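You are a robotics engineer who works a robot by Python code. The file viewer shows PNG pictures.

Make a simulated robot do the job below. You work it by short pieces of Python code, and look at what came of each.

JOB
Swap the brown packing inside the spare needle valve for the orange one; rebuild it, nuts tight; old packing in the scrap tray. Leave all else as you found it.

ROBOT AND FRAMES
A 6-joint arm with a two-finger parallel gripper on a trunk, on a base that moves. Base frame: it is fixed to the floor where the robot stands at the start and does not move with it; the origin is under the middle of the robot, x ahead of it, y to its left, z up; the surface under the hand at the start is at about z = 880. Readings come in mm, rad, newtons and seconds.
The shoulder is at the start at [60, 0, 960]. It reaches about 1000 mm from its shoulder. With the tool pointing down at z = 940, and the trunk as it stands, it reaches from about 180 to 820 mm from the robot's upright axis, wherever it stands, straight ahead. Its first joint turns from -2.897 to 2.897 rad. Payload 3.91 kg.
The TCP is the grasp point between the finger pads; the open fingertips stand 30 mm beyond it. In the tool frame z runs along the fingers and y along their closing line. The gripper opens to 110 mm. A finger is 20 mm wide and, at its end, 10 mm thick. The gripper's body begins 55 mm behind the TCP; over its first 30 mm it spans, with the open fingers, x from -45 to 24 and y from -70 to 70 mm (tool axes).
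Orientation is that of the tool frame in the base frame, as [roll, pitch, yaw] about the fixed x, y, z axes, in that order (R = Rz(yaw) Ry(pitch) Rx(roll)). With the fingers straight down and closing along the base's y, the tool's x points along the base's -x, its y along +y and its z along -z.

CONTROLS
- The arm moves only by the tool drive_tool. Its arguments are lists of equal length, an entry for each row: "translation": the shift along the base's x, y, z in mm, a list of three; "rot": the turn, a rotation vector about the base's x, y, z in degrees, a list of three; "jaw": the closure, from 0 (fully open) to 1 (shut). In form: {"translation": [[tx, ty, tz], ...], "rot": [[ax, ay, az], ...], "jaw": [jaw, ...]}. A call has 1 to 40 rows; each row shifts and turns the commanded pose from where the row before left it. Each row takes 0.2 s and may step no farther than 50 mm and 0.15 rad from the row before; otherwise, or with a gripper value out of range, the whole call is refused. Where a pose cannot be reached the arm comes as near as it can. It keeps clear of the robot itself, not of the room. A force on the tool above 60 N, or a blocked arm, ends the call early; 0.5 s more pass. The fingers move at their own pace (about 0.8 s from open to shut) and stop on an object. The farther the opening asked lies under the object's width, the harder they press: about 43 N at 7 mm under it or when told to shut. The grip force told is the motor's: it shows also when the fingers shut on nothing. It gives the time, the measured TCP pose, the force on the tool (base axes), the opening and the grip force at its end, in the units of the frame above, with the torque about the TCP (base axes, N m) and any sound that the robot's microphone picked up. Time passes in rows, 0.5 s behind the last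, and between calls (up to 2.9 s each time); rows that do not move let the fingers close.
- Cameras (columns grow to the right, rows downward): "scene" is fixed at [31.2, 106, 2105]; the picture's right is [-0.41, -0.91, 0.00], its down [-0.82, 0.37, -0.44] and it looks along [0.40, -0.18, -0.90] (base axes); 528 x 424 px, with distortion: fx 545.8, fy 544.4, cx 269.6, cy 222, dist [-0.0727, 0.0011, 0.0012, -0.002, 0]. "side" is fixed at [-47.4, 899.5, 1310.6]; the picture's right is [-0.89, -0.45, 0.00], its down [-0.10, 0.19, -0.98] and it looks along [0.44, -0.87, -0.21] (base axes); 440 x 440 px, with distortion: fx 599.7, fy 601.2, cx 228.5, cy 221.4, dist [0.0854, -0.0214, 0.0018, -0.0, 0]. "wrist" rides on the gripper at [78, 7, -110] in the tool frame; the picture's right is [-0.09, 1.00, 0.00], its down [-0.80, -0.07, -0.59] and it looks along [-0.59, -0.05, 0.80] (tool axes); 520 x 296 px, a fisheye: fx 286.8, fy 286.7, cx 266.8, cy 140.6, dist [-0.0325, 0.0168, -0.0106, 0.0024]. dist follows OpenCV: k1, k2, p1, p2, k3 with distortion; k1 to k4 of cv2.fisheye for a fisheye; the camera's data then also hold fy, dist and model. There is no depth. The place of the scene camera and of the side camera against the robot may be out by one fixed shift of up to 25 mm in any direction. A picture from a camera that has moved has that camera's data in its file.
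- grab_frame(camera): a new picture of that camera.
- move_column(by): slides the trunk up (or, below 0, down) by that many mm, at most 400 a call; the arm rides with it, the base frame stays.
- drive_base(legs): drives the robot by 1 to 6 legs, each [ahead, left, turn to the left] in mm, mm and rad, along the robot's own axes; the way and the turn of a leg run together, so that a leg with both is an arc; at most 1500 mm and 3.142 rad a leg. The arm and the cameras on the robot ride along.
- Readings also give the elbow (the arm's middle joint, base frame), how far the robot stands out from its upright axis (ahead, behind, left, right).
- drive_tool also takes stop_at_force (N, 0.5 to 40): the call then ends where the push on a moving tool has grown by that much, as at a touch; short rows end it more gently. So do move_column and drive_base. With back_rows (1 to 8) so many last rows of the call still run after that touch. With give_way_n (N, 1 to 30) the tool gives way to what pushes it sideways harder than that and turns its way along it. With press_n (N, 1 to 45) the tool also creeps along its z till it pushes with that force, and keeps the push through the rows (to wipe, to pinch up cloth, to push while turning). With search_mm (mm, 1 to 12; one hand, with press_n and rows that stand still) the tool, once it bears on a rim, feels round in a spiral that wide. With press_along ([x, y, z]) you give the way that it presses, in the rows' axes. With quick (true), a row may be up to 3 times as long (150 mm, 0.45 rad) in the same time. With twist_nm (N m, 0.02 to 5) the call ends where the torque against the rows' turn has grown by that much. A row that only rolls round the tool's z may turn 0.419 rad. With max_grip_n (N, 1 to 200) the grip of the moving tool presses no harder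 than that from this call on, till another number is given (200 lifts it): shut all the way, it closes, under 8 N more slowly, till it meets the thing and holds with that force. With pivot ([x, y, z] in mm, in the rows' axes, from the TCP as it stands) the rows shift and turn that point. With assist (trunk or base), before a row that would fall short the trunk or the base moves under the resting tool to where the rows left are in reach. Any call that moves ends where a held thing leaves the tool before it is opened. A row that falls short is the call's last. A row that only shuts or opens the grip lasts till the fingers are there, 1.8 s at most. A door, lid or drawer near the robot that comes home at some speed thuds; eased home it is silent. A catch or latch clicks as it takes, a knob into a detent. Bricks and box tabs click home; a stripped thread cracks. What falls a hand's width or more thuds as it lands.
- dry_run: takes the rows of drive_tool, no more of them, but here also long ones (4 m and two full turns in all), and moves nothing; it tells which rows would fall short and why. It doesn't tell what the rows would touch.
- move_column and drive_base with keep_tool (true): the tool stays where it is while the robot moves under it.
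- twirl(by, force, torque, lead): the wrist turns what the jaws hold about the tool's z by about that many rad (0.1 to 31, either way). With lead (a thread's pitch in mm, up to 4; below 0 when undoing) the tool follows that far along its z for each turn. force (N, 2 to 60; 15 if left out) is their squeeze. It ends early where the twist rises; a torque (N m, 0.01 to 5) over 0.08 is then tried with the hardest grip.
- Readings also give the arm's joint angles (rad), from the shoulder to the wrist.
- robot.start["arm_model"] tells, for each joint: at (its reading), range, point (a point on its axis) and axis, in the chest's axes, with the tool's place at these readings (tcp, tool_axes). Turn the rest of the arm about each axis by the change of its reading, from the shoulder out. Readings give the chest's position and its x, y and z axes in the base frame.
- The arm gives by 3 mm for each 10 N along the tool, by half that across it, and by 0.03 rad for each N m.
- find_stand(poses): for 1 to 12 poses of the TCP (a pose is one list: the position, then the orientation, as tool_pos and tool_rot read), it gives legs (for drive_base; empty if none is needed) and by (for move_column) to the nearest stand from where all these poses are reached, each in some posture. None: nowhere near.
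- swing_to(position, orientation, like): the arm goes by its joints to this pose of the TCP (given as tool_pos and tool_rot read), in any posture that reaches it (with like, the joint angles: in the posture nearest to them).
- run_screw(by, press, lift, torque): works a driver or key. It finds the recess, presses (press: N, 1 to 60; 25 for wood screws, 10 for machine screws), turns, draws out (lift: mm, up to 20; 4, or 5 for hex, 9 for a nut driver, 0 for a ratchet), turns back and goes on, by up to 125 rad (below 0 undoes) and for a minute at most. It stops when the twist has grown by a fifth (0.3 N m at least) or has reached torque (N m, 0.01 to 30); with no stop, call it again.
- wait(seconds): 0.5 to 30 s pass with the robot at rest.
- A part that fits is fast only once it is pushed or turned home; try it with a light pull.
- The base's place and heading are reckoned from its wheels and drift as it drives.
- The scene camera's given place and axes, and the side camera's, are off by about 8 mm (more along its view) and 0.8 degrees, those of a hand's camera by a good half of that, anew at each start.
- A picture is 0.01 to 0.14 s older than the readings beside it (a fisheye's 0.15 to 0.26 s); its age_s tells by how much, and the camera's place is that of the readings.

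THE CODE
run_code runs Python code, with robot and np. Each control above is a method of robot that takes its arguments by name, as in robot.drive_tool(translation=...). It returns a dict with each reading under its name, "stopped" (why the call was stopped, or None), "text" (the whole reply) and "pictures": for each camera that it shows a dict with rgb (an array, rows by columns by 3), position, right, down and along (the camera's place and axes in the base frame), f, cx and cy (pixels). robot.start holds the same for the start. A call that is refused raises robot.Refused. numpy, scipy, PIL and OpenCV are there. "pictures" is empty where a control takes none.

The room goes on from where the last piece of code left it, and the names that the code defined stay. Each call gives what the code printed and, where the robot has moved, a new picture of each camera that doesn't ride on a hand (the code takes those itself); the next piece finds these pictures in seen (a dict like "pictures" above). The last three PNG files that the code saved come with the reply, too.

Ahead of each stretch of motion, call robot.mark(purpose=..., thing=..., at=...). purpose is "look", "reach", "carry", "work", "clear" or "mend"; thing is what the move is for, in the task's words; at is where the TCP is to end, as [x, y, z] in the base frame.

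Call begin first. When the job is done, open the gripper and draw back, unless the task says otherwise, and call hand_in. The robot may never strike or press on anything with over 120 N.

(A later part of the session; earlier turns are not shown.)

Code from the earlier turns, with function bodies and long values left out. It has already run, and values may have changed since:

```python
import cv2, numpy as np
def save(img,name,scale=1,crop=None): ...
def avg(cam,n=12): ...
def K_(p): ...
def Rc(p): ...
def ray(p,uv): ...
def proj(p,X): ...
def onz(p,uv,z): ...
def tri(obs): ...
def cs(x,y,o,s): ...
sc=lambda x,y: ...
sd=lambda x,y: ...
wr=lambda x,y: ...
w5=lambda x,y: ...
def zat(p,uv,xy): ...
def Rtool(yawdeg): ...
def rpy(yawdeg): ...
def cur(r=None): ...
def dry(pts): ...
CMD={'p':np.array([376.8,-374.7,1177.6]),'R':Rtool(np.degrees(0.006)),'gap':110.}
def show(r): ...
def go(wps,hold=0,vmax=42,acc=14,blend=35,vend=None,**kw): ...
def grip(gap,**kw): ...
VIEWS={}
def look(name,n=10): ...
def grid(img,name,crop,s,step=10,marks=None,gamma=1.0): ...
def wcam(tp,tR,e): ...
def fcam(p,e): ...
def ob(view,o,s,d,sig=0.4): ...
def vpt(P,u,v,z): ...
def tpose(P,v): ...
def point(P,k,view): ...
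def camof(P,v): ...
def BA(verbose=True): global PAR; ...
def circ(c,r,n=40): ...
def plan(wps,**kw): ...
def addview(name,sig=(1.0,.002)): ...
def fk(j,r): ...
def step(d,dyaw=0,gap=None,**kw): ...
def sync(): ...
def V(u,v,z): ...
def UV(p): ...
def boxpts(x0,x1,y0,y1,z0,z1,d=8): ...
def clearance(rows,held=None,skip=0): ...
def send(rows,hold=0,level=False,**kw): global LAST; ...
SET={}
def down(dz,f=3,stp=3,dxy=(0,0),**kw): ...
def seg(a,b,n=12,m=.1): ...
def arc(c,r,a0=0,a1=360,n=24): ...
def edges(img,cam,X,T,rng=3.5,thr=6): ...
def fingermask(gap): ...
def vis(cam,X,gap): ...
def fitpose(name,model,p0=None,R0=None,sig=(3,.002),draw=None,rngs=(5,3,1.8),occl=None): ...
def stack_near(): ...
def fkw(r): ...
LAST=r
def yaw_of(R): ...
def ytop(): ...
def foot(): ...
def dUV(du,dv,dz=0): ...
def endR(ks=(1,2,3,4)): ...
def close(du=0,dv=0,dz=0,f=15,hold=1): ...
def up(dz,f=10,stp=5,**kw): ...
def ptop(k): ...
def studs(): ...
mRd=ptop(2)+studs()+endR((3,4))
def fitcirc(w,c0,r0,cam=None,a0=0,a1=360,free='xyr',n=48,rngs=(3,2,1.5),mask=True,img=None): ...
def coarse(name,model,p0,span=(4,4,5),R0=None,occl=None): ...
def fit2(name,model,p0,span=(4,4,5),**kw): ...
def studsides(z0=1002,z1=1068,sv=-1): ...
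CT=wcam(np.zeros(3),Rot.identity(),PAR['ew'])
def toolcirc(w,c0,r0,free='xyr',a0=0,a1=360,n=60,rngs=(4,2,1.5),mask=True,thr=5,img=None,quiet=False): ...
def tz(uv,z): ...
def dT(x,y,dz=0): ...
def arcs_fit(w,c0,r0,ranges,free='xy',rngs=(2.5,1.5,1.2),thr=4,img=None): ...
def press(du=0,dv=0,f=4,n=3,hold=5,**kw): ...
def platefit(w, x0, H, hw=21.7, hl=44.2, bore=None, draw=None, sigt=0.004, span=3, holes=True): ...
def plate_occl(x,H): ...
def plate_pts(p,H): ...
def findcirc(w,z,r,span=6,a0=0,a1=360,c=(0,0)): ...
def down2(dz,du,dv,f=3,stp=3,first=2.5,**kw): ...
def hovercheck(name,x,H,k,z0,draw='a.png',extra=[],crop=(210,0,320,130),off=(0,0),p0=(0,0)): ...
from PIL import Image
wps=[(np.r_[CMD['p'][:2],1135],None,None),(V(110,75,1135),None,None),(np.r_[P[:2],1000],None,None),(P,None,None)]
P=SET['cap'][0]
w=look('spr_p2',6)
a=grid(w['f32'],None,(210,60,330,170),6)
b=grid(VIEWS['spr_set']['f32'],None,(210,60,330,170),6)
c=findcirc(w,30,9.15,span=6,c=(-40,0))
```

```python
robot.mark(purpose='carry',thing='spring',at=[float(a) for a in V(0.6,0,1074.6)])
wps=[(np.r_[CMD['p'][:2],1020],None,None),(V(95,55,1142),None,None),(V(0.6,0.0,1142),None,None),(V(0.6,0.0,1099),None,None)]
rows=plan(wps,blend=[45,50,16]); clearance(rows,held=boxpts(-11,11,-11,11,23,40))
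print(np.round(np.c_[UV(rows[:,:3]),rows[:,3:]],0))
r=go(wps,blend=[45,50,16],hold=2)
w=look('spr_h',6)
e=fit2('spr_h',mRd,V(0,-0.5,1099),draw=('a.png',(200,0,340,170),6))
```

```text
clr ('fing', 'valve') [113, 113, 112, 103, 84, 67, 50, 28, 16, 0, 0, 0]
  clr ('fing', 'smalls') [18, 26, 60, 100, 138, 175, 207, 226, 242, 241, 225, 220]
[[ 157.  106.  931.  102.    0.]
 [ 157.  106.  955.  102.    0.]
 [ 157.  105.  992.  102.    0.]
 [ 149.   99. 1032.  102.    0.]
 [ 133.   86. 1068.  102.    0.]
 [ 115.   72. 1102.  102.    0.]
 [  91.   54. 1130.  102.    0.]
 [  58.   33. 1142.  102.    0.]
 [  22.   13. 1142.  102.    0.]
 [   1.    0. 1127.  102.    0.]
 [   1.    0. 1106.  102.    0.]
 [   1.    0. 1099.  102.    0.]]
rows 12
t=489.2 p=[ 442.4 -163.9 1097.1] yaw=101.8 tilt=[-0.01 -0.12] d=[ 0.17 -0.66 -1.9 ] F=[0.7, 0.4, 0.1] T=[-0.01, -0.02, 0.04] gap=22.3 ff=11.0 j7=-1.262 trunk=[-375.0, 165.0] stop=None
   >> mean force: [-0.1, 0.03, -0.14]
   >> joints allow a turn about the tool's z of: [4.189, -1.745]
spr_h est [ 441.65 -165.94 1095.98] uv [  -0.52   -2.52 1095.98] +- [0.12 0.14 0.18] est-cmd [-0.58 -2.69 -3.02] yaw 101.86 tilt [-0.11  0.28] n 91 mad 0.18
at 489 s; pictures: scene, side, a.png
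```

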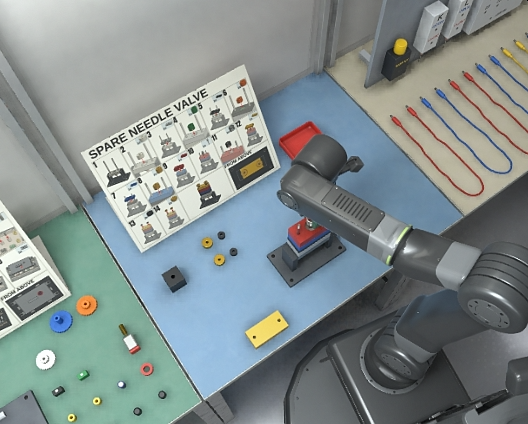

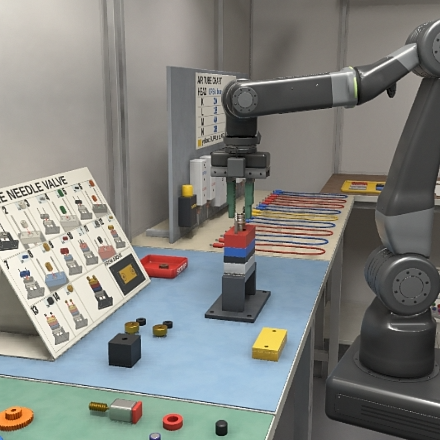

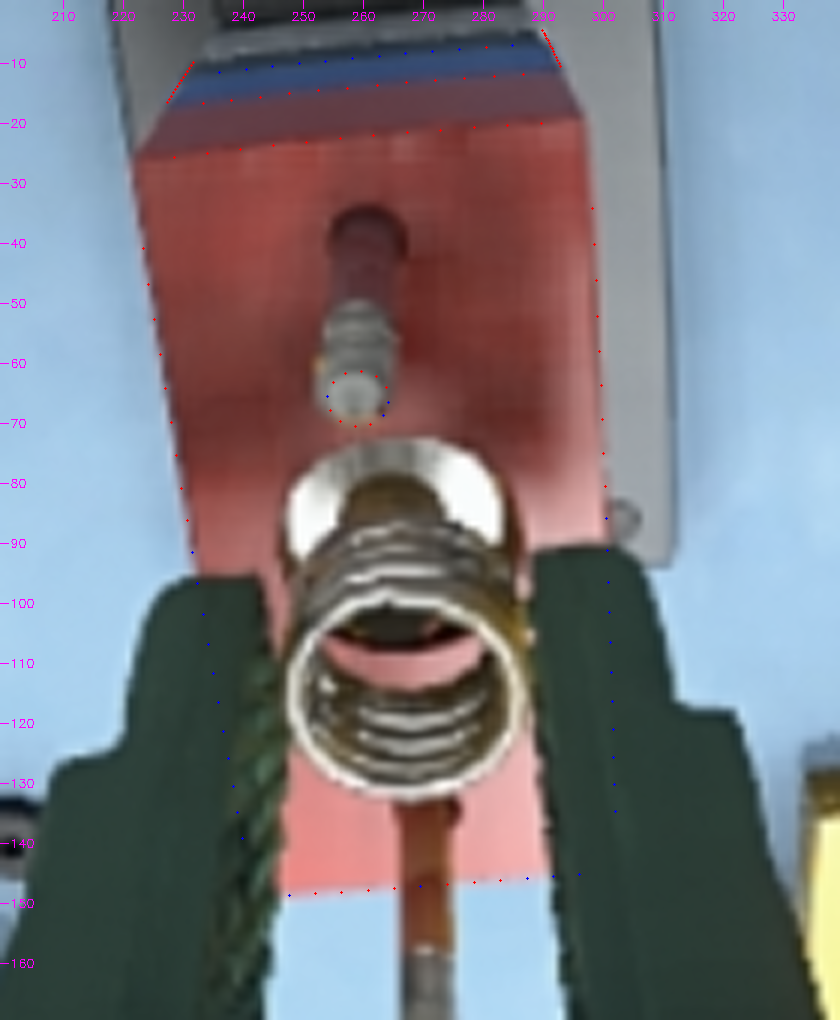

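```python
for nm in('spr','spr_g'):
    if 'est' in VIEWS[nm]: print(nm,UV(VIEWS[nm]['est'][0]))
r=down2(27,0.5,1.0,f=3,stp=3)
w=look('spr_d',6)
e=fit2('spr_d',mRd,V(0,-1,LAST['tool_pos'][2]-1))
a=grid(w['f32'],None,(210,30,330,170),6); b=grid(VIEWS['spr_g']['f32'],None,(210,30,330,170),6)
Image.fromarray(np.hstack([a,b])).save('a.png')
```

```text
spr [  -1.52    0.86 1083.64]
spr_g [   0.68   -0.16 1074.63]
t=491.9 p=[ 442.4 -163.5 1075.9] yaw=101.8 tilt=[ 0.11 -0.09] d=[-0.12 -1.34  3.9 ] F=[-0.1, -0.5, 1.0] T=[0.0, -0.02, -0.01] gap=22.3 ff=11.0 j7=-1.257 trunk=[-375.0, 165.0] stop=stopped in row 11: the force on the tool changed by as much as was asked; the commanded pose now lies on the row's line, as far along as the tool got
   >> joints allow a turn about the tool's z of: [4.189, -1.745]
   >> stopped in row 11: the force on the tool changed by as much as was asked; the commanded pose now lies on the row's line, as far along as the tool got
spr_d est [ 442.97 -163.54 1075.1 ] uv [   1.26   -0.45 1075.1 ] +- [0.1  0.09 0.17] est-cmd [ 0.46 -1.38 -0.8 ] yaw 101.76 tilt [0.09 0.36] n 87 mad 0.15
at 492 s; pictures: scene, side, a.png
```

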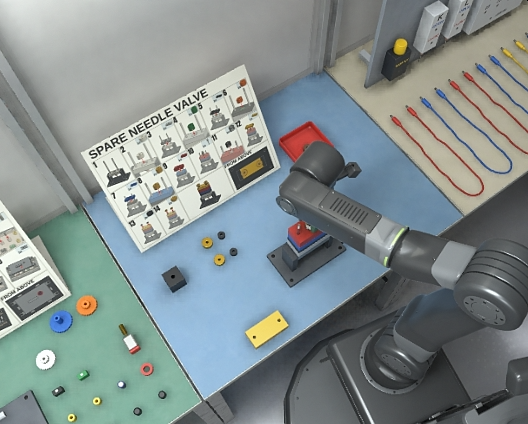

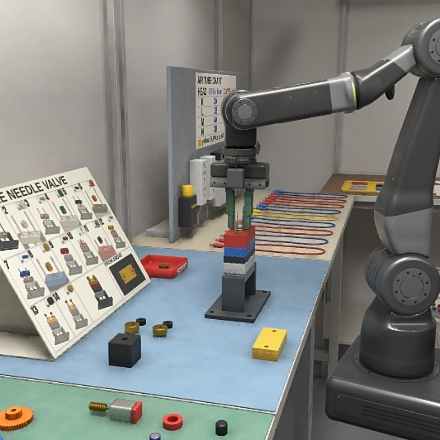

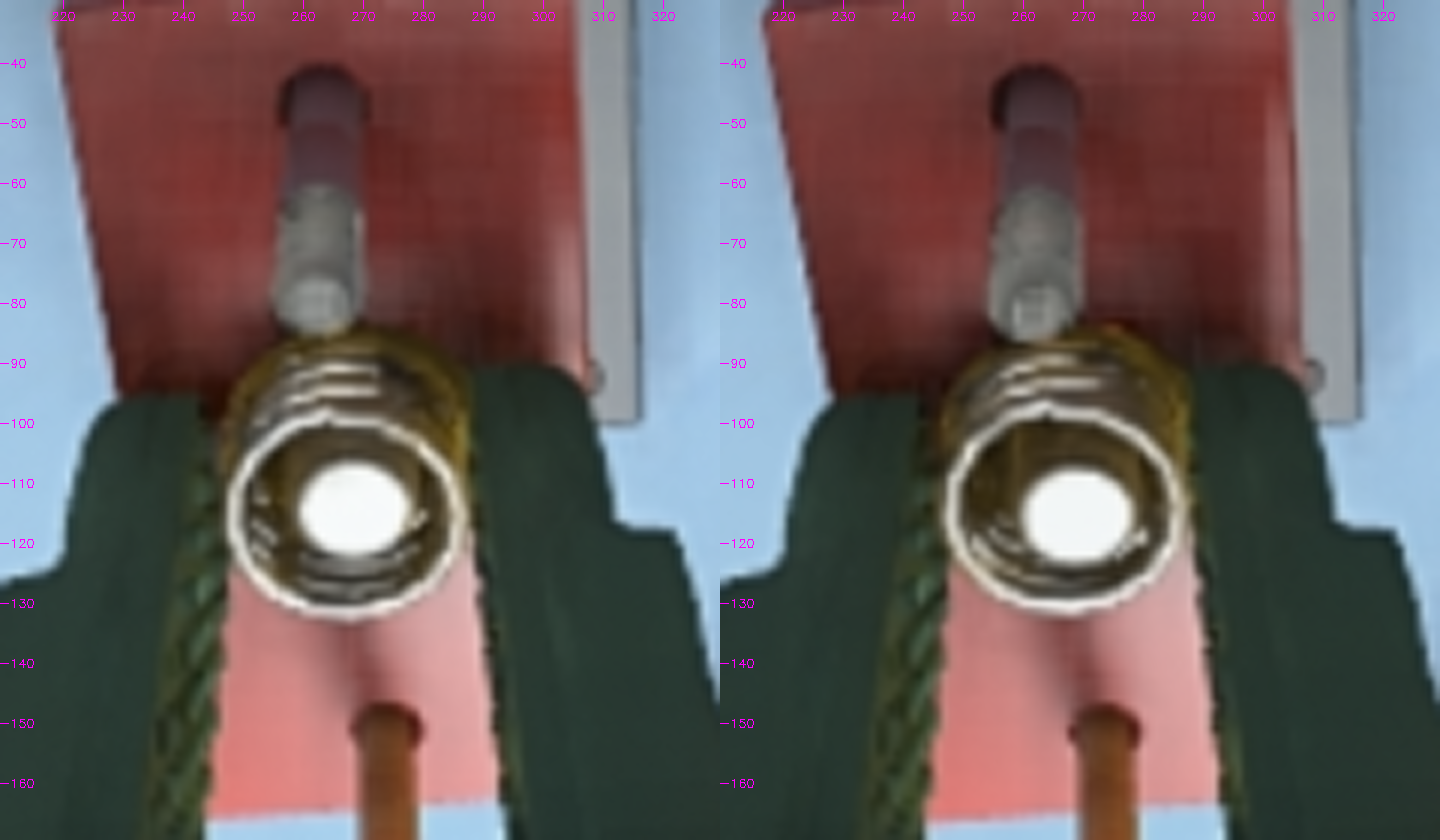

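```python
robot.mark(purpose='clear',thing='spring',at=[float(a) for a in np.r_[CMD['p'][:2],1135]])
grip(57)
w=look('spr_rel',4); grid(w['f32'],'b.png',(210,30,330,170),6)
P=SET['yellow'][0]+[0,0,1.5]
robot.mark(purpose='reach',thing='yellow cover',at=[float(a) for a in P])
wps=[(np.r_[CMD['p'][:2],1138],None,None),(V(-70,105,1138),None,None),(np.r_[P[:2],1000],None,None),(P,None,None)]
rows=plan(wps,blend=[18,60,40]); clearance(rows)
print(np.round(np.c_[UV(rows[:,:3]),rows[:,3:]],0))
r=go(wps,blend=[18,60,40],hold=2)
w=look('yel_p',6)
a=grid(w['f32'],None,(190,10,350,210),4); b=grid(VIEWS['yel_set']['f32'],None,(190,10,350,210),4); print(VIEWS['yel_set']['cmd'],VIEWS['yel_set']['gap'],VIEWS['yel_set']['meas'][0])
Image.fromarray(np.hstack([a,b])).save('a.png')
```

```text
t=492.6 p=[ 442.5 -163.2 1075.7] yaw=101.8 tilt=[-0.01 -0.12] d=[-0.02 -1.04 -0.2 ] F=[-0.2, -0.2, 0.0] T=[0.02, 0.0, 0.0] gap=57.6 ff=0.1 j7=-1.257 trunk=[-375.0, 165.0] stop=None
   >> mean force: [0.24, -0.17, 0.37]
   >> joints allow a turn about the tool's z of: [4.189, -1.745]
  clr ('fing', 'valve') [4, 4, 21, 22, 22, 46, 71, 93, 114, 125, 126, 126, 126]
  clr ('fing', 'yellow') [209, 226, 242, 225, 210, 186, 153, 119, 83, 44, 11, 6, 6]
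[[   1.    1. 1086.  102.   57.]
 [   1.    1. 1109.  102.   57.]
 [  -7.   13. 1138.  102.   57.]
 [ -31.   47. 1138.  102.   57.]
 [ -53.   81. 1134.  102.   57.]
 [ -71.  113. 1116.  102.   57.]
 [ -82.  138. 1085.  102.   57.]
 [ -89.  159. 1050.  102.   57.]
 [ -96.  179. 1015.  102.   57.]
 [-100.  189.  975.  102.   57.]
 [-100.  190.  941.  102.   57.]
 [-100.  190.  920.  102.   57.]
 [-100.  190.  914.  102.   57.]]
rows 13
t=495.7 p=[304.7   2.3 914.8] yaw=101.8 tilt=[ 0.11 -0.09] d=[-0.2   0.13  1.3 ] F=[-0.9, 0.3, -0.4] T=[-0.02, -0.02, -0.03] gap=57.6 ff=0.0 j7=-0.559 trunk=[-375.0, 165.0] stop=None
   >> mean force: [0.46, -0.09, -0.1]
   >> joints allow a turn about the tool's z of: [3.491, -2.443]
(array([304.9 ,   2.17, 912.  ]), np.float64(101.82428979881746)) 43.9 [303.6   2.9 912. ]
at 496 s; pictures: scene, side, b.png, a.png
```

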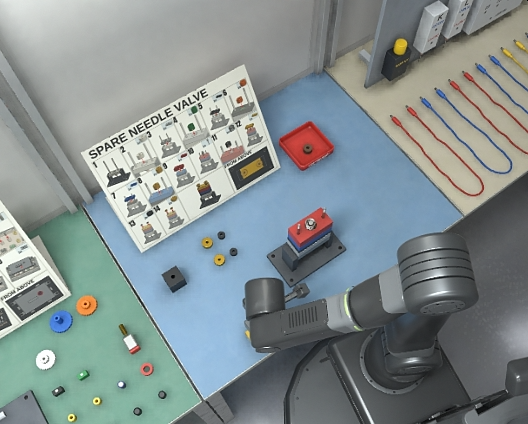

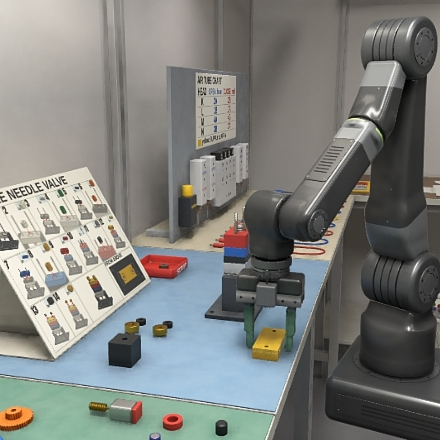

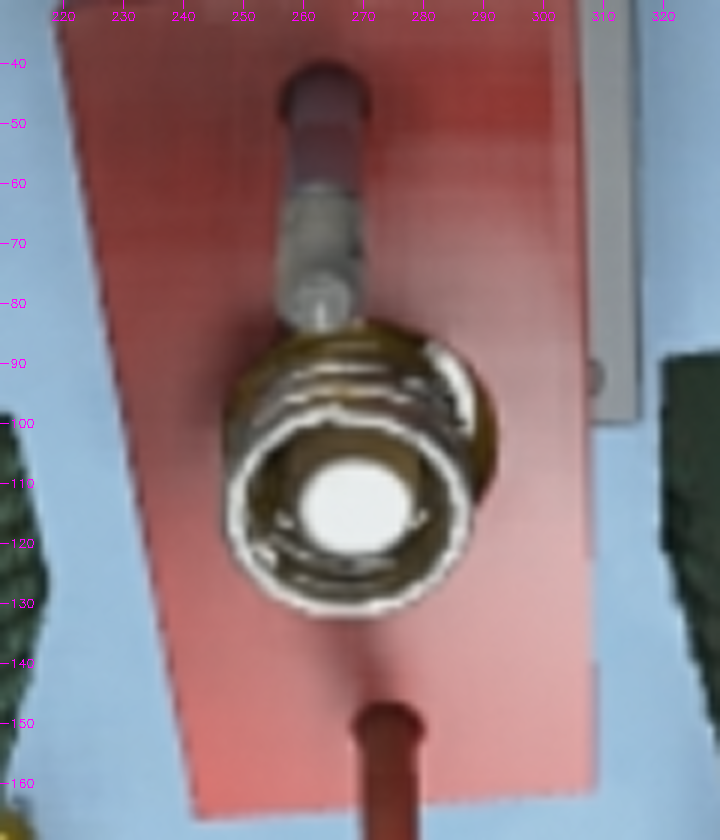

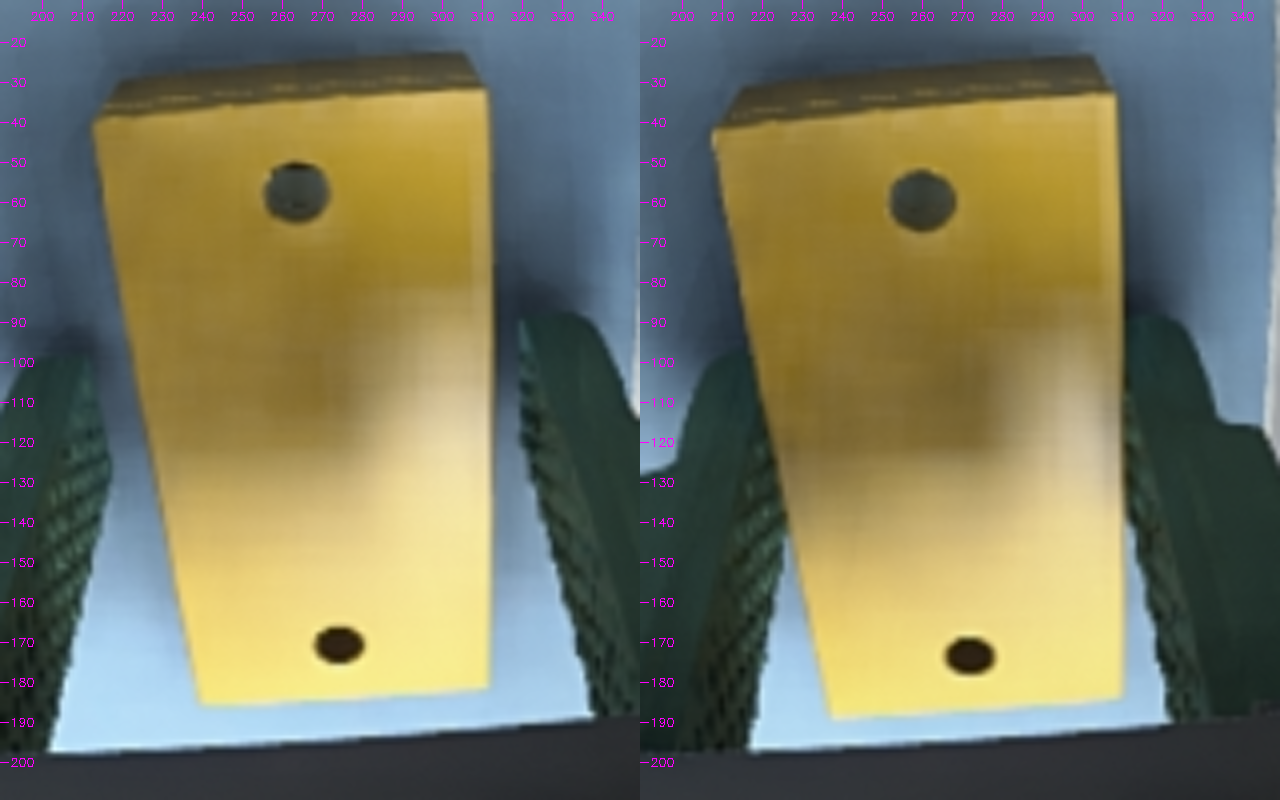

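```python
x0=platefit(VIEWS['yel_set'],[0,0,14.3],20,draw='b.png')
x1=platefit(VIEWS['yel_p'],[0,1.5,17],20,draw='a.png')
print(x0,x1)
```

```text
plate in tool [ 0.51  0.02 14.05] rot [-0.03 -0.32  0.11] n 119 mad 0.15
  plate in tool [ 0.32  1.43 16.74] rot [-0.11 -0.64  0.41] n 122 mad 0.22
[ 0.51  0.02 14.05 -0.   -0.01  0.  ] [ 0.32  1.43 16.74 -0.   -0.01  0.01]
at 496 s; pictures: b.png, a.png
```

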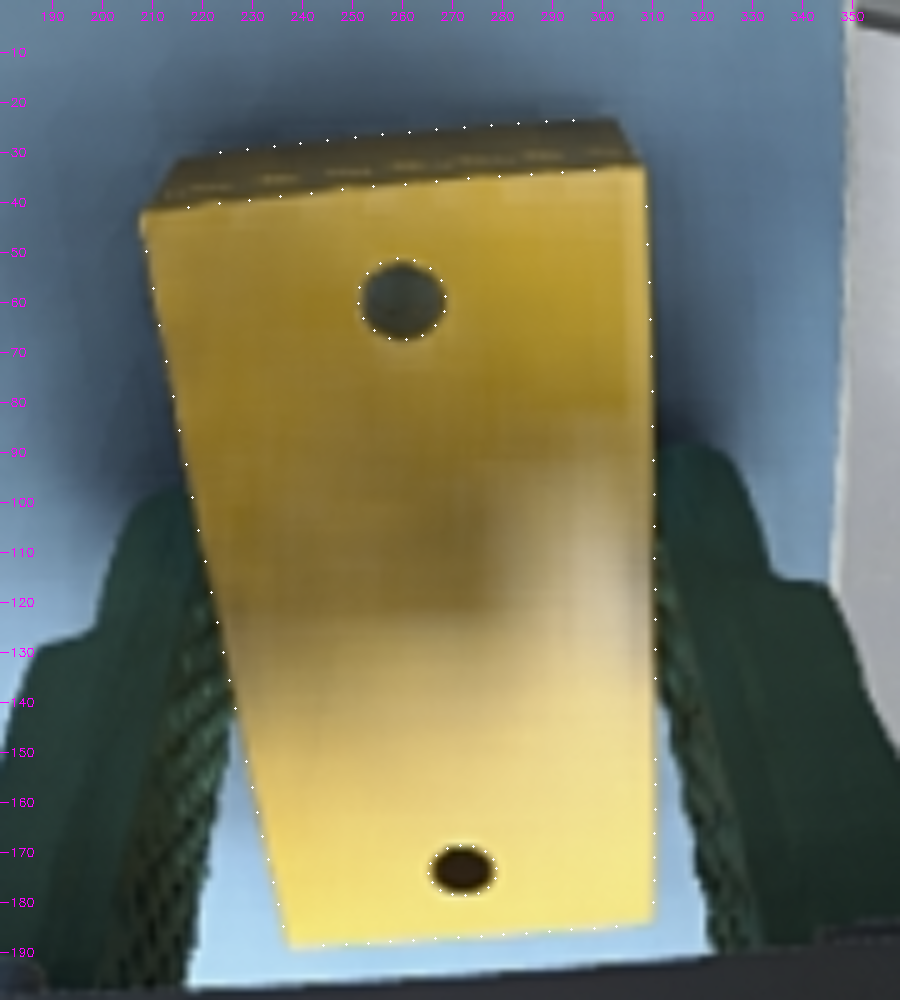

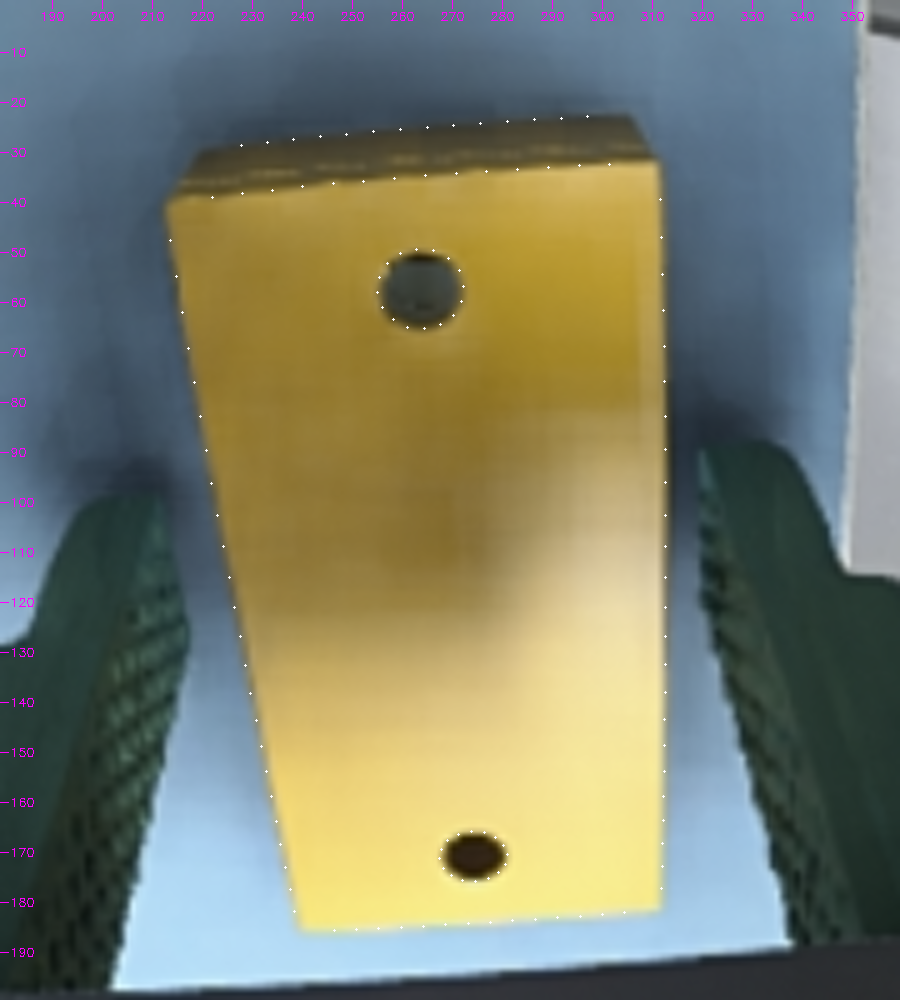

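```python
r=close(-1.2,0,-2.0,f=30,hold=2)
w=look('yel_p2',6)
xY=platefit(w,[0.3,0,14.7],20,draw='b.png')
print(UV(VIEWS['yel']['est'][0]), UV(VIEWS['yel_g']['est'][0]) if 'est' in VIEWS['yel_g'] else None)
```

```text
t=498.6 p=[305.    2.3 912.9] yaw=102.1 tilt=[ 0.14 -0.21] d=[1.27 0.37 1.4 ] F=[-0.5, -0.3, 0.0] T=[-0.03, 0.02, 0.0] gap=43.5 ff=25.7 j7=-0.553 trunk=[-375.0, 165.0] stop=None
   >> mean force: [0.44, 0.06, 0.06]
   >> joints allow a turn about the tool's z of: [3.491, -2.443]
  plate in tool [ 0.59 -0.06 14.89] rot [-0.2  -0.66 -0.26] n 120 mad 0.15
[   1.12    1.62 1074.62] [  -0.29    0.53 1074.84]
at 499 s; pictures: scene, side, b.png
```

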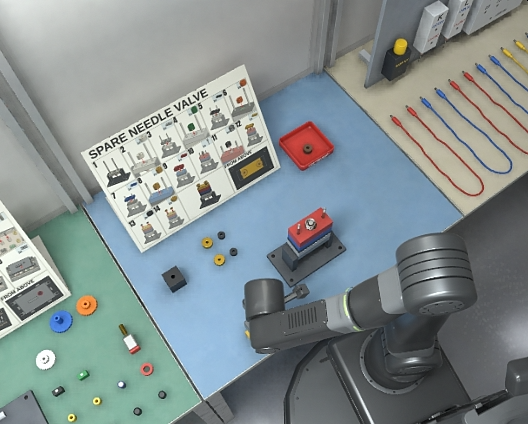

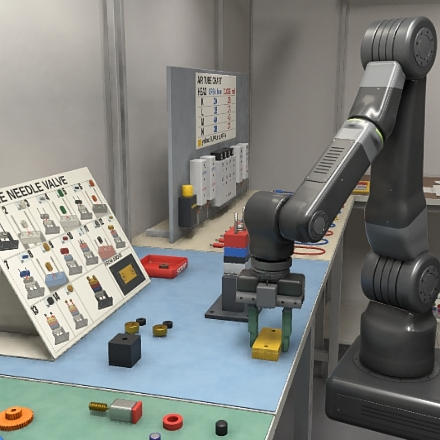

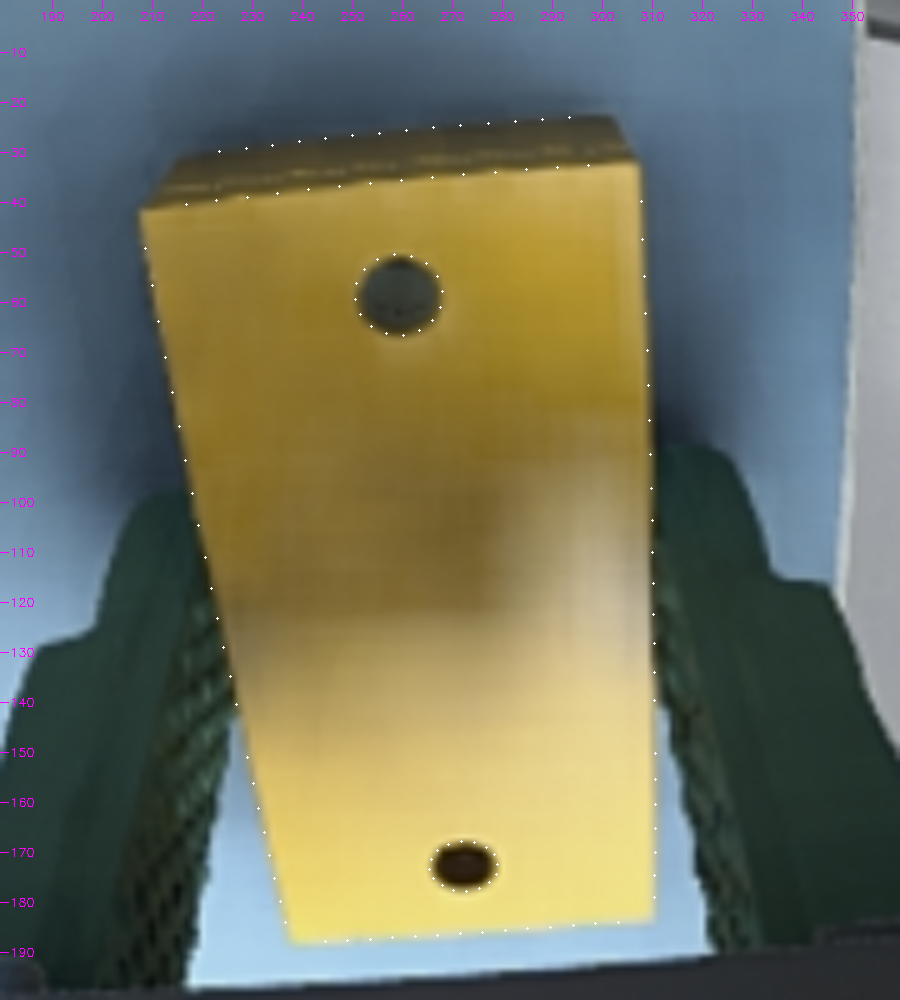

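```python
for nm in('blue_h','red_h','bush_h','ndl_h','spr_h'):
    w=VIEWS[nm]
    if 'est' in w: print(nm,UV(w['est'][0])-UV(w['cmd'][0]),UV(w['meas'][0])-UV(w['cmd'][0]))
tgt=V(0.5,1.6,1124)
robot.mark(purpose='carry',thing='yellow cover',at=[float(a) for a in V(0,0.6,1075)])
wps=[(np.r_[CMD['p'][:2],1030],None,None),(V(-60,115,1144),None,None),(np.r_[tgt[:2],1144],None,None),(tgt,None,None)]
rows=plan(wps,blend=[45,45,10]); clearance(rows,held=boxpts(-44,44,-22,22,15,35))
print(np.round(np.c_[UV(rows[:,:3]),rows[:,3:]],0))
```

```text
blue_h [-1.84 -1.12 -5.79] [-1.44  0.16 -0.5 ]
red_h [-0.54  0.39 -0.81] [-0.11  0.89 -0.4 ]
bush_h [ 0.65 -1.89 -0.33] [ 0.03  0.27 -0.1 ]
ndl_h [-1.58 -1.55 -0.25] [-0.77 -0.7   0.6 ]
spr_h [-1.12 -2.52 -3.02] [ 0.03 -0.68 -1.9 ]
  clr ('fing', 'valve') [104, 104, 104, 100, 86, 64, 40, 19, 23, 23, 22, 9, 3]
  clr ('fing', 'yellow') [0, 6, 41, 80, 116, 147, 178, 201, 210, 220, 233, 226, 220]
[[-101.  190.  921.  102.    0.]
 [-101.  190.  943.  102.    0.]
 [-101.  190.  978.  102.    0.]
 [-100.  187. 1016.  102.    0.]
 [ -93.  174. 1052.  102.    0.]
 [ -82.  155. 1084.  102.    0.]
 [ -70.  134. 1115.  102.    0.]
 [ -56.  107. 1137.  102.    0.]
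 [ -38.   73. 1144.  102.    0.]
 [ -19.   39. 1144.  102.    0.]
 [  -4.   10. 1144.  102.    0.]
 [   0.    2. 1130.  102.    0.]
 [   0.    2. 1124.  102.    0.]]
at 499 s; pictures: none, as the robot has not moved
```

```python
r=go(wps,blend=[45,45,10],hold=2,level=True)
w=look('yel_h',10)
xY=platefit(w,xY[:3],20,span=0)
hovercheck('yel_h',xY,20,2,LAST['tool_pos'][2]-0.7,extra=endR((3,4))[:2],off=(0,0))
grid(w['f32'],'b.png',(190,0,350,200),5);
```

```text
rows 13
t=502.3 p=[ 443.7 -164.1 1125.2] yaw=102.1 tilt=[0.02 0.36] d=[ 1.89 -2.41  1.2 ] F=[-0.1, 0.1, -2.6] T=[-0.01, 0.01, 0.01] gap=43.5 ff=26.1 j7=-1.264 trunk=[-375.0, 165.0] stop=None
   >> mean force: [0.07, -0.22, -2.18]
   >> joints allow a turn about the tool's z of: [4.189, -1.745]
  plate in tool [ 0.68  0.05 14.41] rot [-0.06 -0.29 -0.09] n 120 mad 0.26
yel_h est [ 441.71 -164.22 1124.52] uv [  -0.11   -0.85 1124.52] +- [0.23 0.12 0.15] est-cmd [-0.09 -2.53  0.52] yaw 102.08 tilt [0.02 0.35] n 28 mad 0.17
  hole [ 0.09 -1.22  7.74]
  hole [-0.33 -1.23  8.48]
at 502 s; pictures: scene, side, a.png, b.png
```

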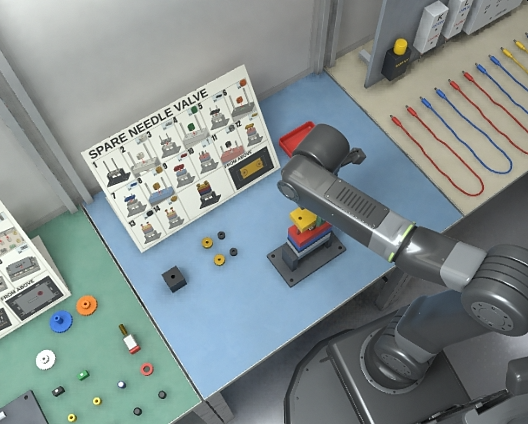

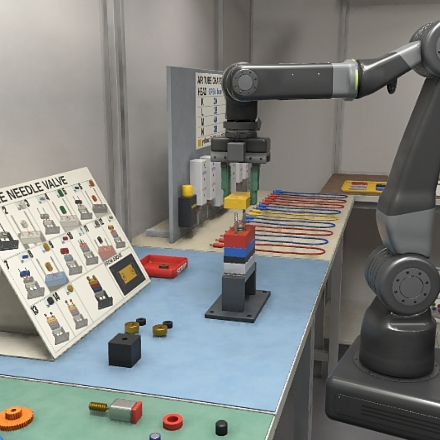

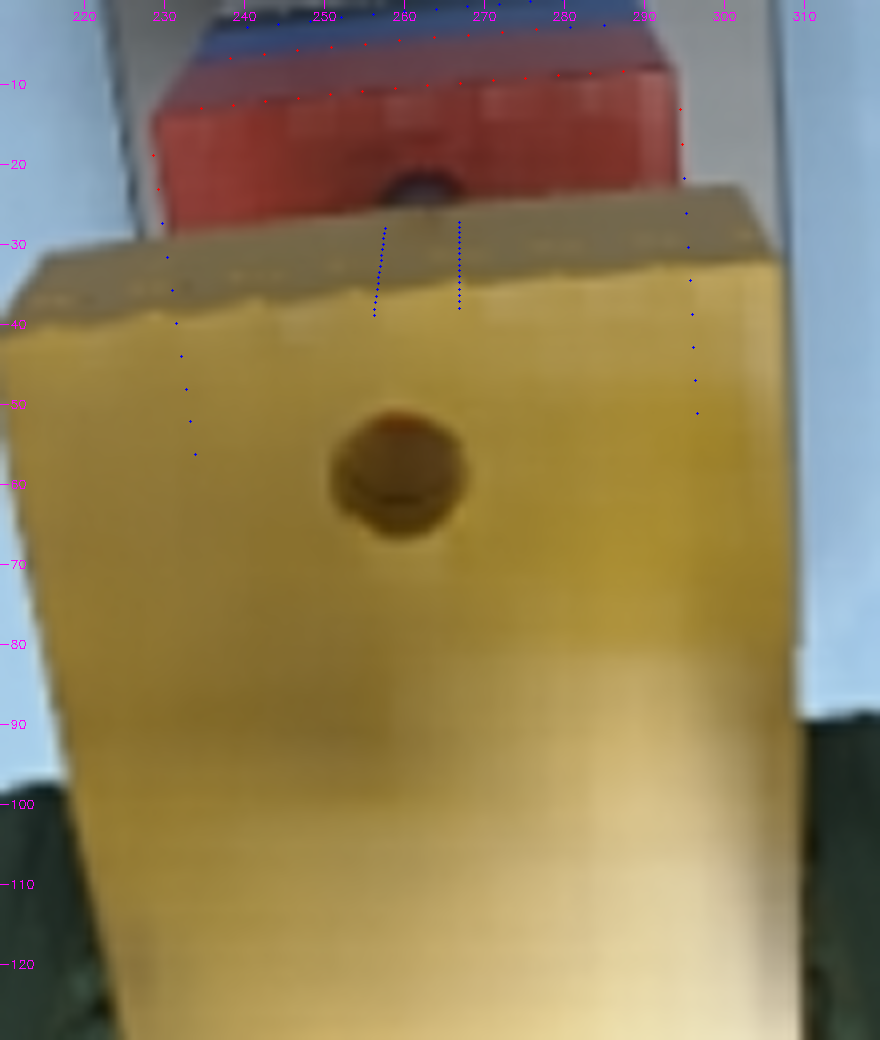

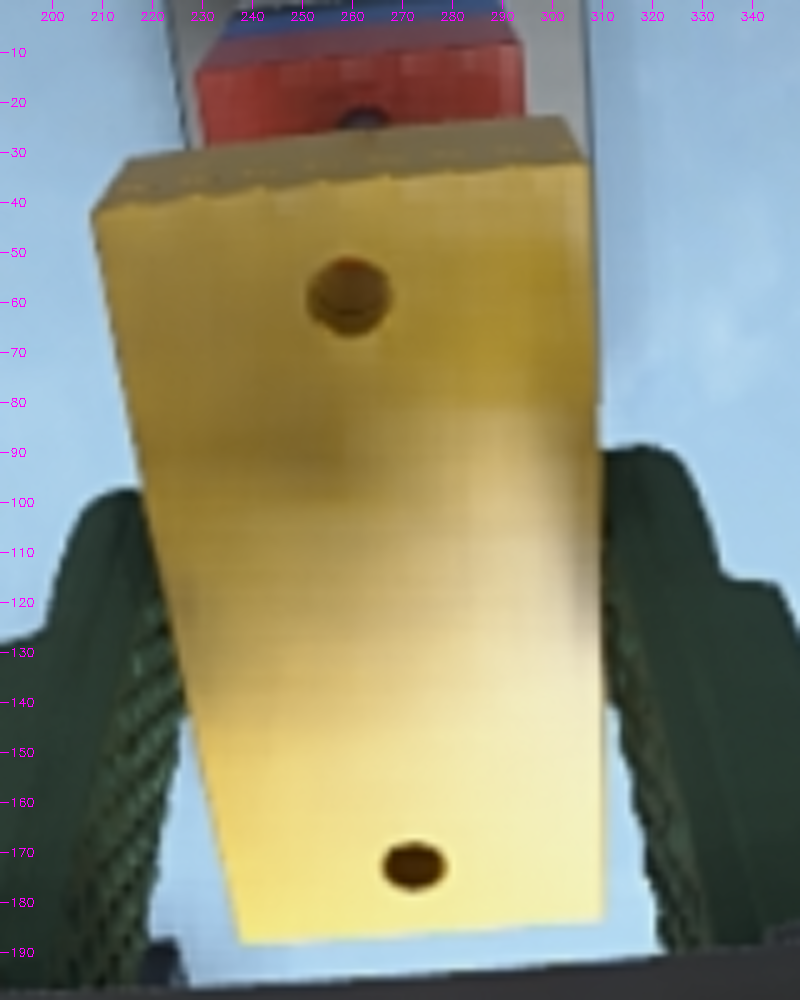

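```python
for nm in('blue_h','blue_d','blue_d2','blue_d3','blue_d4','red_h','red_d','red_d2','red_d3','red_d4','bush_h','bush_s','yel_h'):
    w=VIEWS[nm]
    print(nm,'cmd',UV(w['cmd'][0]),'meas',UV(w['meas'][0]),'est',UV(w['est'][0]) if 'est' in w else None,'tilt',np.degrees(w['meas'][1].as_matrix()[:2,2]),np.array(w['j']))
```

```text
blue_h cmd [   1.14    0.58 1127.5 ] meas [  -0.3     0.74 1127.  ] est [  -0.69   -0.54 1121.71] tilt [0.15 0.03] [-0.52  0.01  0.    1.59  0.    1.54 -1.25]
blue_d cmd [   1.24    0.68 1104.3 ] meas [   1.27    0.41 1104.3 ] est [  -0.18   -0.53 1104.23] tilt [0.15 0.03] [-0.52  0.02  0.    1.64  0.    1.48 -1.25]
blue_d2 cmd [   0.94    0.28 1105.8 ] meas [   1.11    0.65 1105.8 ] est [  -0.83    1.98 1104.25] tilt [0.15 0.03] [-0.52  0.02  0.    1.64  0.    1.48 -1.25]
blue_d3 cmd [   0.94    0.28 1049.5 ] meas [  -0.58    1.82 1050.  ] est None tilt [0.15 0.03] [-0.52  0.06  0.    1.76  0.    1.32 -1.25]
blue_d4 cmd [   0.94    0.28 1033.9 ] meas [   1.23    1.24 1033.9 ] est None tilt [0.15 0.03] [-0.52  0.08  0.    1.79  0.    1.27 -1.25]
red_h cmd [   0.47   -0.4  1125.5 ] meas [   0.37    0.5  1125.1 ] est [  -0.07   -0.   1124.69] tilt [0.29 0.18] [-0.52  0.01  0.    1.59  0.    1.54 -1.26]
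red_d cmd [  -0.03   -1.1  1106.4 ] meas [   0.09   -1.28 1106.4 ] est [  -0.78   -1.54 1105.31] tilt [0.27 0.29] [-0.51  0.02  0.    1.64  0.    1.48 -1.26]
red_d2 cmd [   0.17   -0.8  1106.2 ] meas [   0.19   -1.3  1106.2 ] est None tilt [0.27 0.29] [-0.51  0.02  0.    1.64  0.    1.48 -1.26]
red_d3 cmd [   0.02    0.1  1103.9 ] meas [   0.2    -0.79 1103.9 ] est None tilt [0.27 0.29] [-0.51  0.02  0.    1.64  0.    1.48 -1.26]
red_d4 cmd [   0.02    0.25 1050.5 ] meas [   0.04   -0.56 1050.5 ] est None tilt [0.27 0.29] [-0.52  0.06  0.    1.76  0.    1.32 -1.26]
bush_h cmd [   1.04    0.69 1064.5 ] meas [   1.08    0.96 1064.4 ] est [   1.69   -1.2  1064.17] tilt [ 0.   -0.18] [-0.52  0.05  0.    1.72 -0.    1.36 -1.26]
bush_s cmd [   0.14    1.24 1048.9 ] meas [  -0.72    2.16 1048.9 ] est [  -0.3     0.45 1048.18] tilt [ 0.   -0.18] [-0.52  0.06  0.    1.76 -0.    1.32 -1.25]
yel_h cmd [   0.5    1.6 1124. ] meas [   1.86   -1.14 1125.2 ] est [  -0.11   -0.85 1124.52] tilt [0.02 0.36] [-0.51  0.01  0.    1.58  0.01  1.54 -1.26]
at 502 s; pictures: none, as the robot has not moved
```

```python
r=down2(53,0.0,0.6,f=4,stp=3)
w=look('yel_d',8)
x=platefit(w,xY[:3],20,span=0)
hovercheck('yel_d',x,20,2,LAST['tool_pos'][2]-0.7,extra=endR((3,4))[:2],off=(0,0))
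grid(w['f32'],'b.png',(190,0,350,200),5);
```

```text
t=504.9 p=[ 441.8 -163.4 1103.3] yaw=101.8 tilt=[-0.22  0.31] d=[ 0.12 -2.29 32.3 ] F=[-3.0, 0.4, -1.0] T=[-0.05, 0.04, -0.1] gap=43.5 ff=26.2 j7=-1.258 trunk=[-375.0, 165.0] stop=stopped in row 10: the force on the tool changed by as much as was asked; the commanded pose now lies on the row's line, as far along as the tool got
   >> joints allow a turn about the tool's z of: [4.189, -1.745]
   >> stopped in row 10: the force on the tool changed by as much as was asked; the commanded pose now lies on the row's line, as far along as the tool got
  plate in tool [ 0.57 -0.1  14.95] rot [-0.15 -0.76 -0.17] n 115 mad 0.28
yel_d est [ 441.35 -162.25 1102.6 ] uv [  -0.06    1.15 1102.6 ] +- [0.24 0.11 0.15] est-cmd [-0.34 -1.14 -0.7 ] yaw 101.79 tilt [-0.21  0.3 ] n 28 mad 0.18
  hole [ -0.02   1.06 -14.99]
  hole [ -0.2    1.05 -13.71]
at 505 s; pictures: scene, side, a.png, b.png
```

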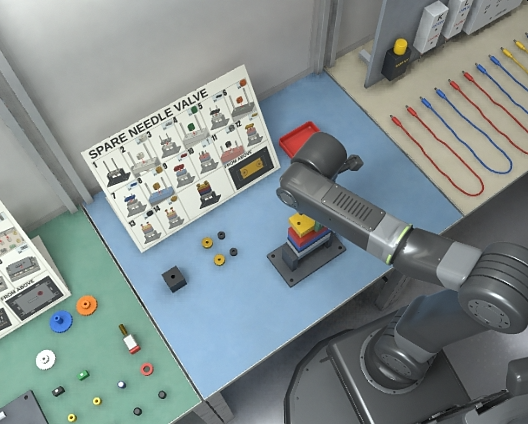

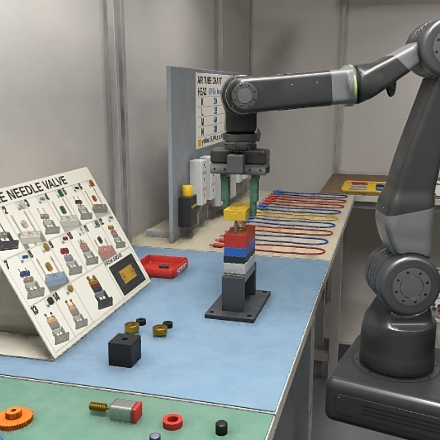

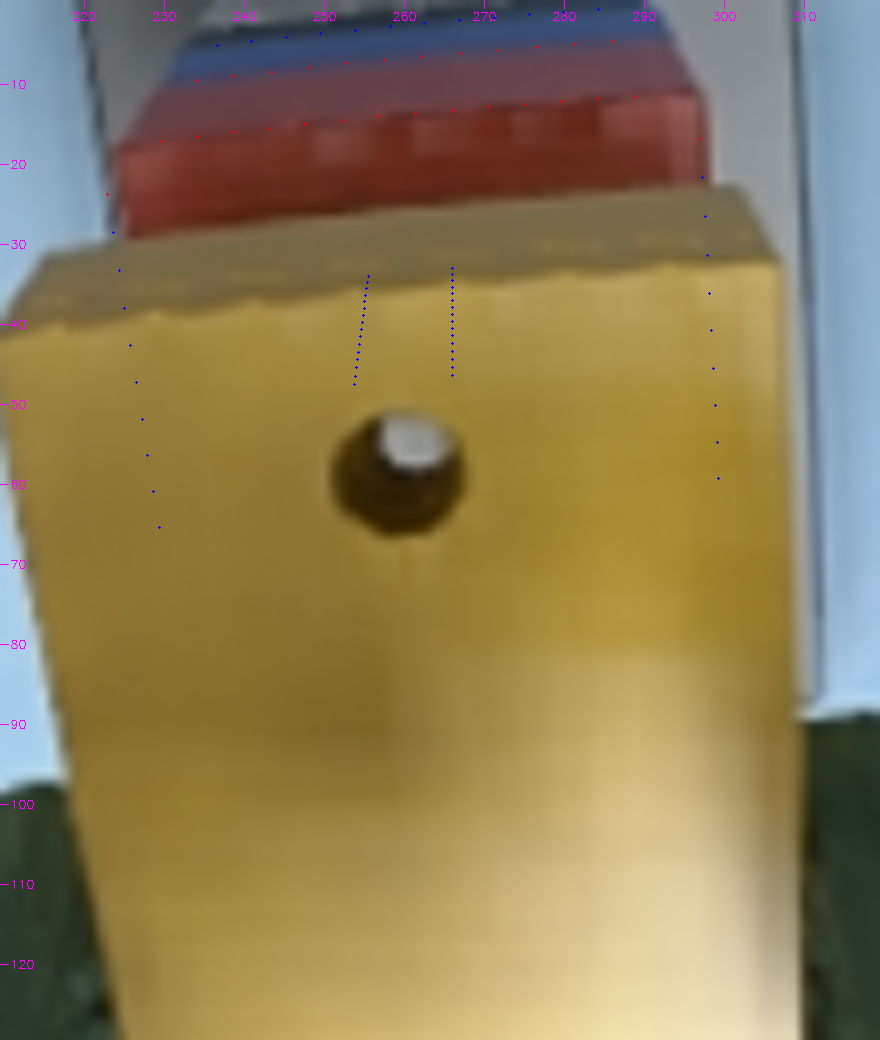

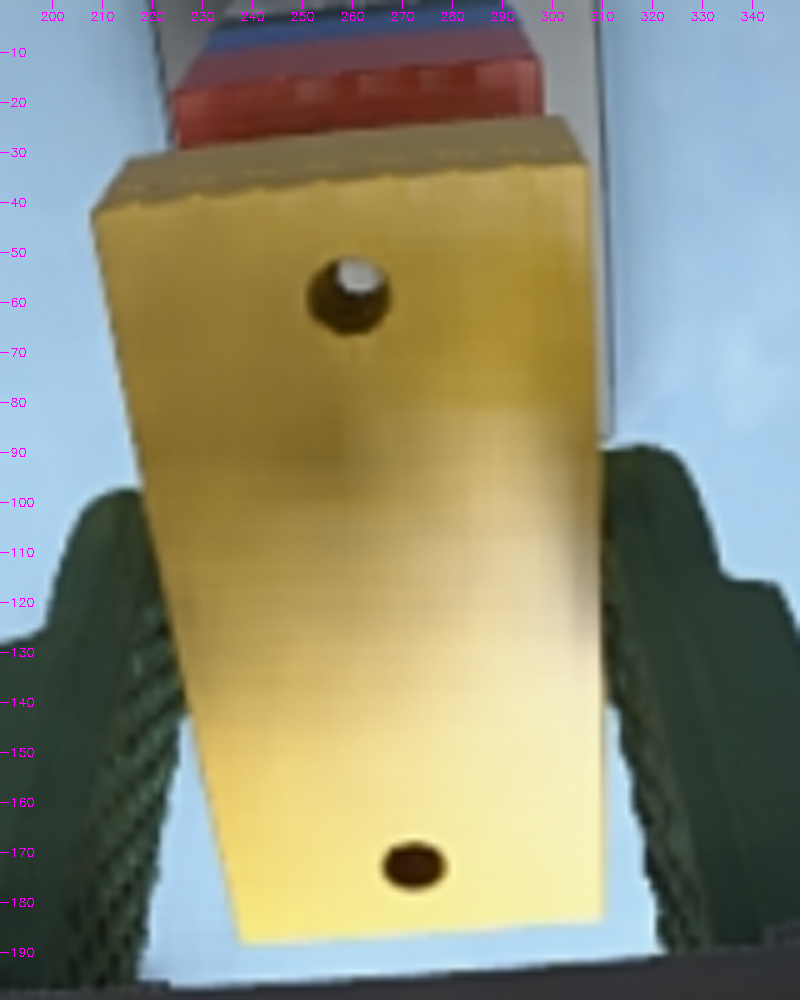

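```python
w=VIEWS['yel_d']
c=findcirc(w,20.6,2.2,span=3,c=(34,0)); s=toolcirc(w,c,2.2,free='xyr',a0=90,a1=270,rngs=(1.5,1.2,1),mask=False)
h=toolcirc(w,[34.2,0,x[2]],3.85,free='xyr',rngs=(1.5,1.2,1),mask=False)
grid(w['f32'],'a.png',(245,45,275,72),25,step=5,marks=[(proj(CT,arc(s[:3],s[3],0,360,24)[0]),(255,0,0)),(proj(CT,arc(h[:3],h[3],0,360,24)[0]),(0,0,255))]);
```

```text
tool circ [34.3   0.66 20.6 ] dia 3.65 n 60 mad 0.09
  tool circ [34.03 -0.23 14.95] dia 7.17 n 59 mad 0.15
at 505 s; pictures: a.png
```

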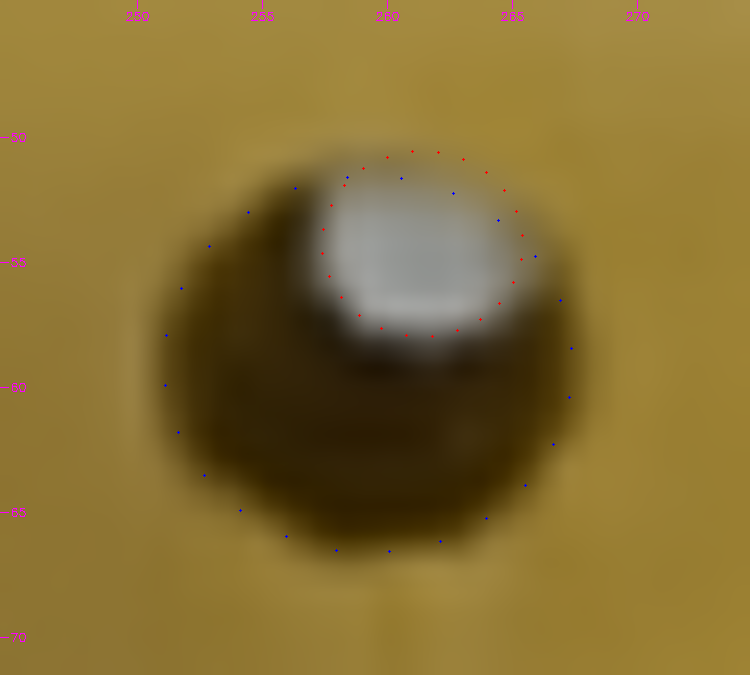

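```python
r=press(-0.9,-0.2,f=3,n=3,hold=3)
if r['tool_pos'][2]<1101.5:
    r=down(r['tool_pos'][2]-1072,f=5,stp=3)
w=look('yel_d2',8)
grid(w['f32'],'b.png',(190,0,350,200),5);
```

```text
t=506.2 p=[ 441.7 -163.3 1103.2] yaw=101.9 tilt=[-0.08  0.22] d=[ 0.86 -1.81 -0.1 ] F=[-0.2, -0.6, -0.3] T=[-0.14, 0.02, -0.05] gap=43.5 ff=25.0 j7=-1.257 trunk=[-375.0, 165.0] stop=None
   >> mean force: [-0.68, -0.16, 1.44]
   >> joints allow a turn about the tool's z of: [4.189, -1.745]
at 506 s; pictures: scene, side, b.png
```

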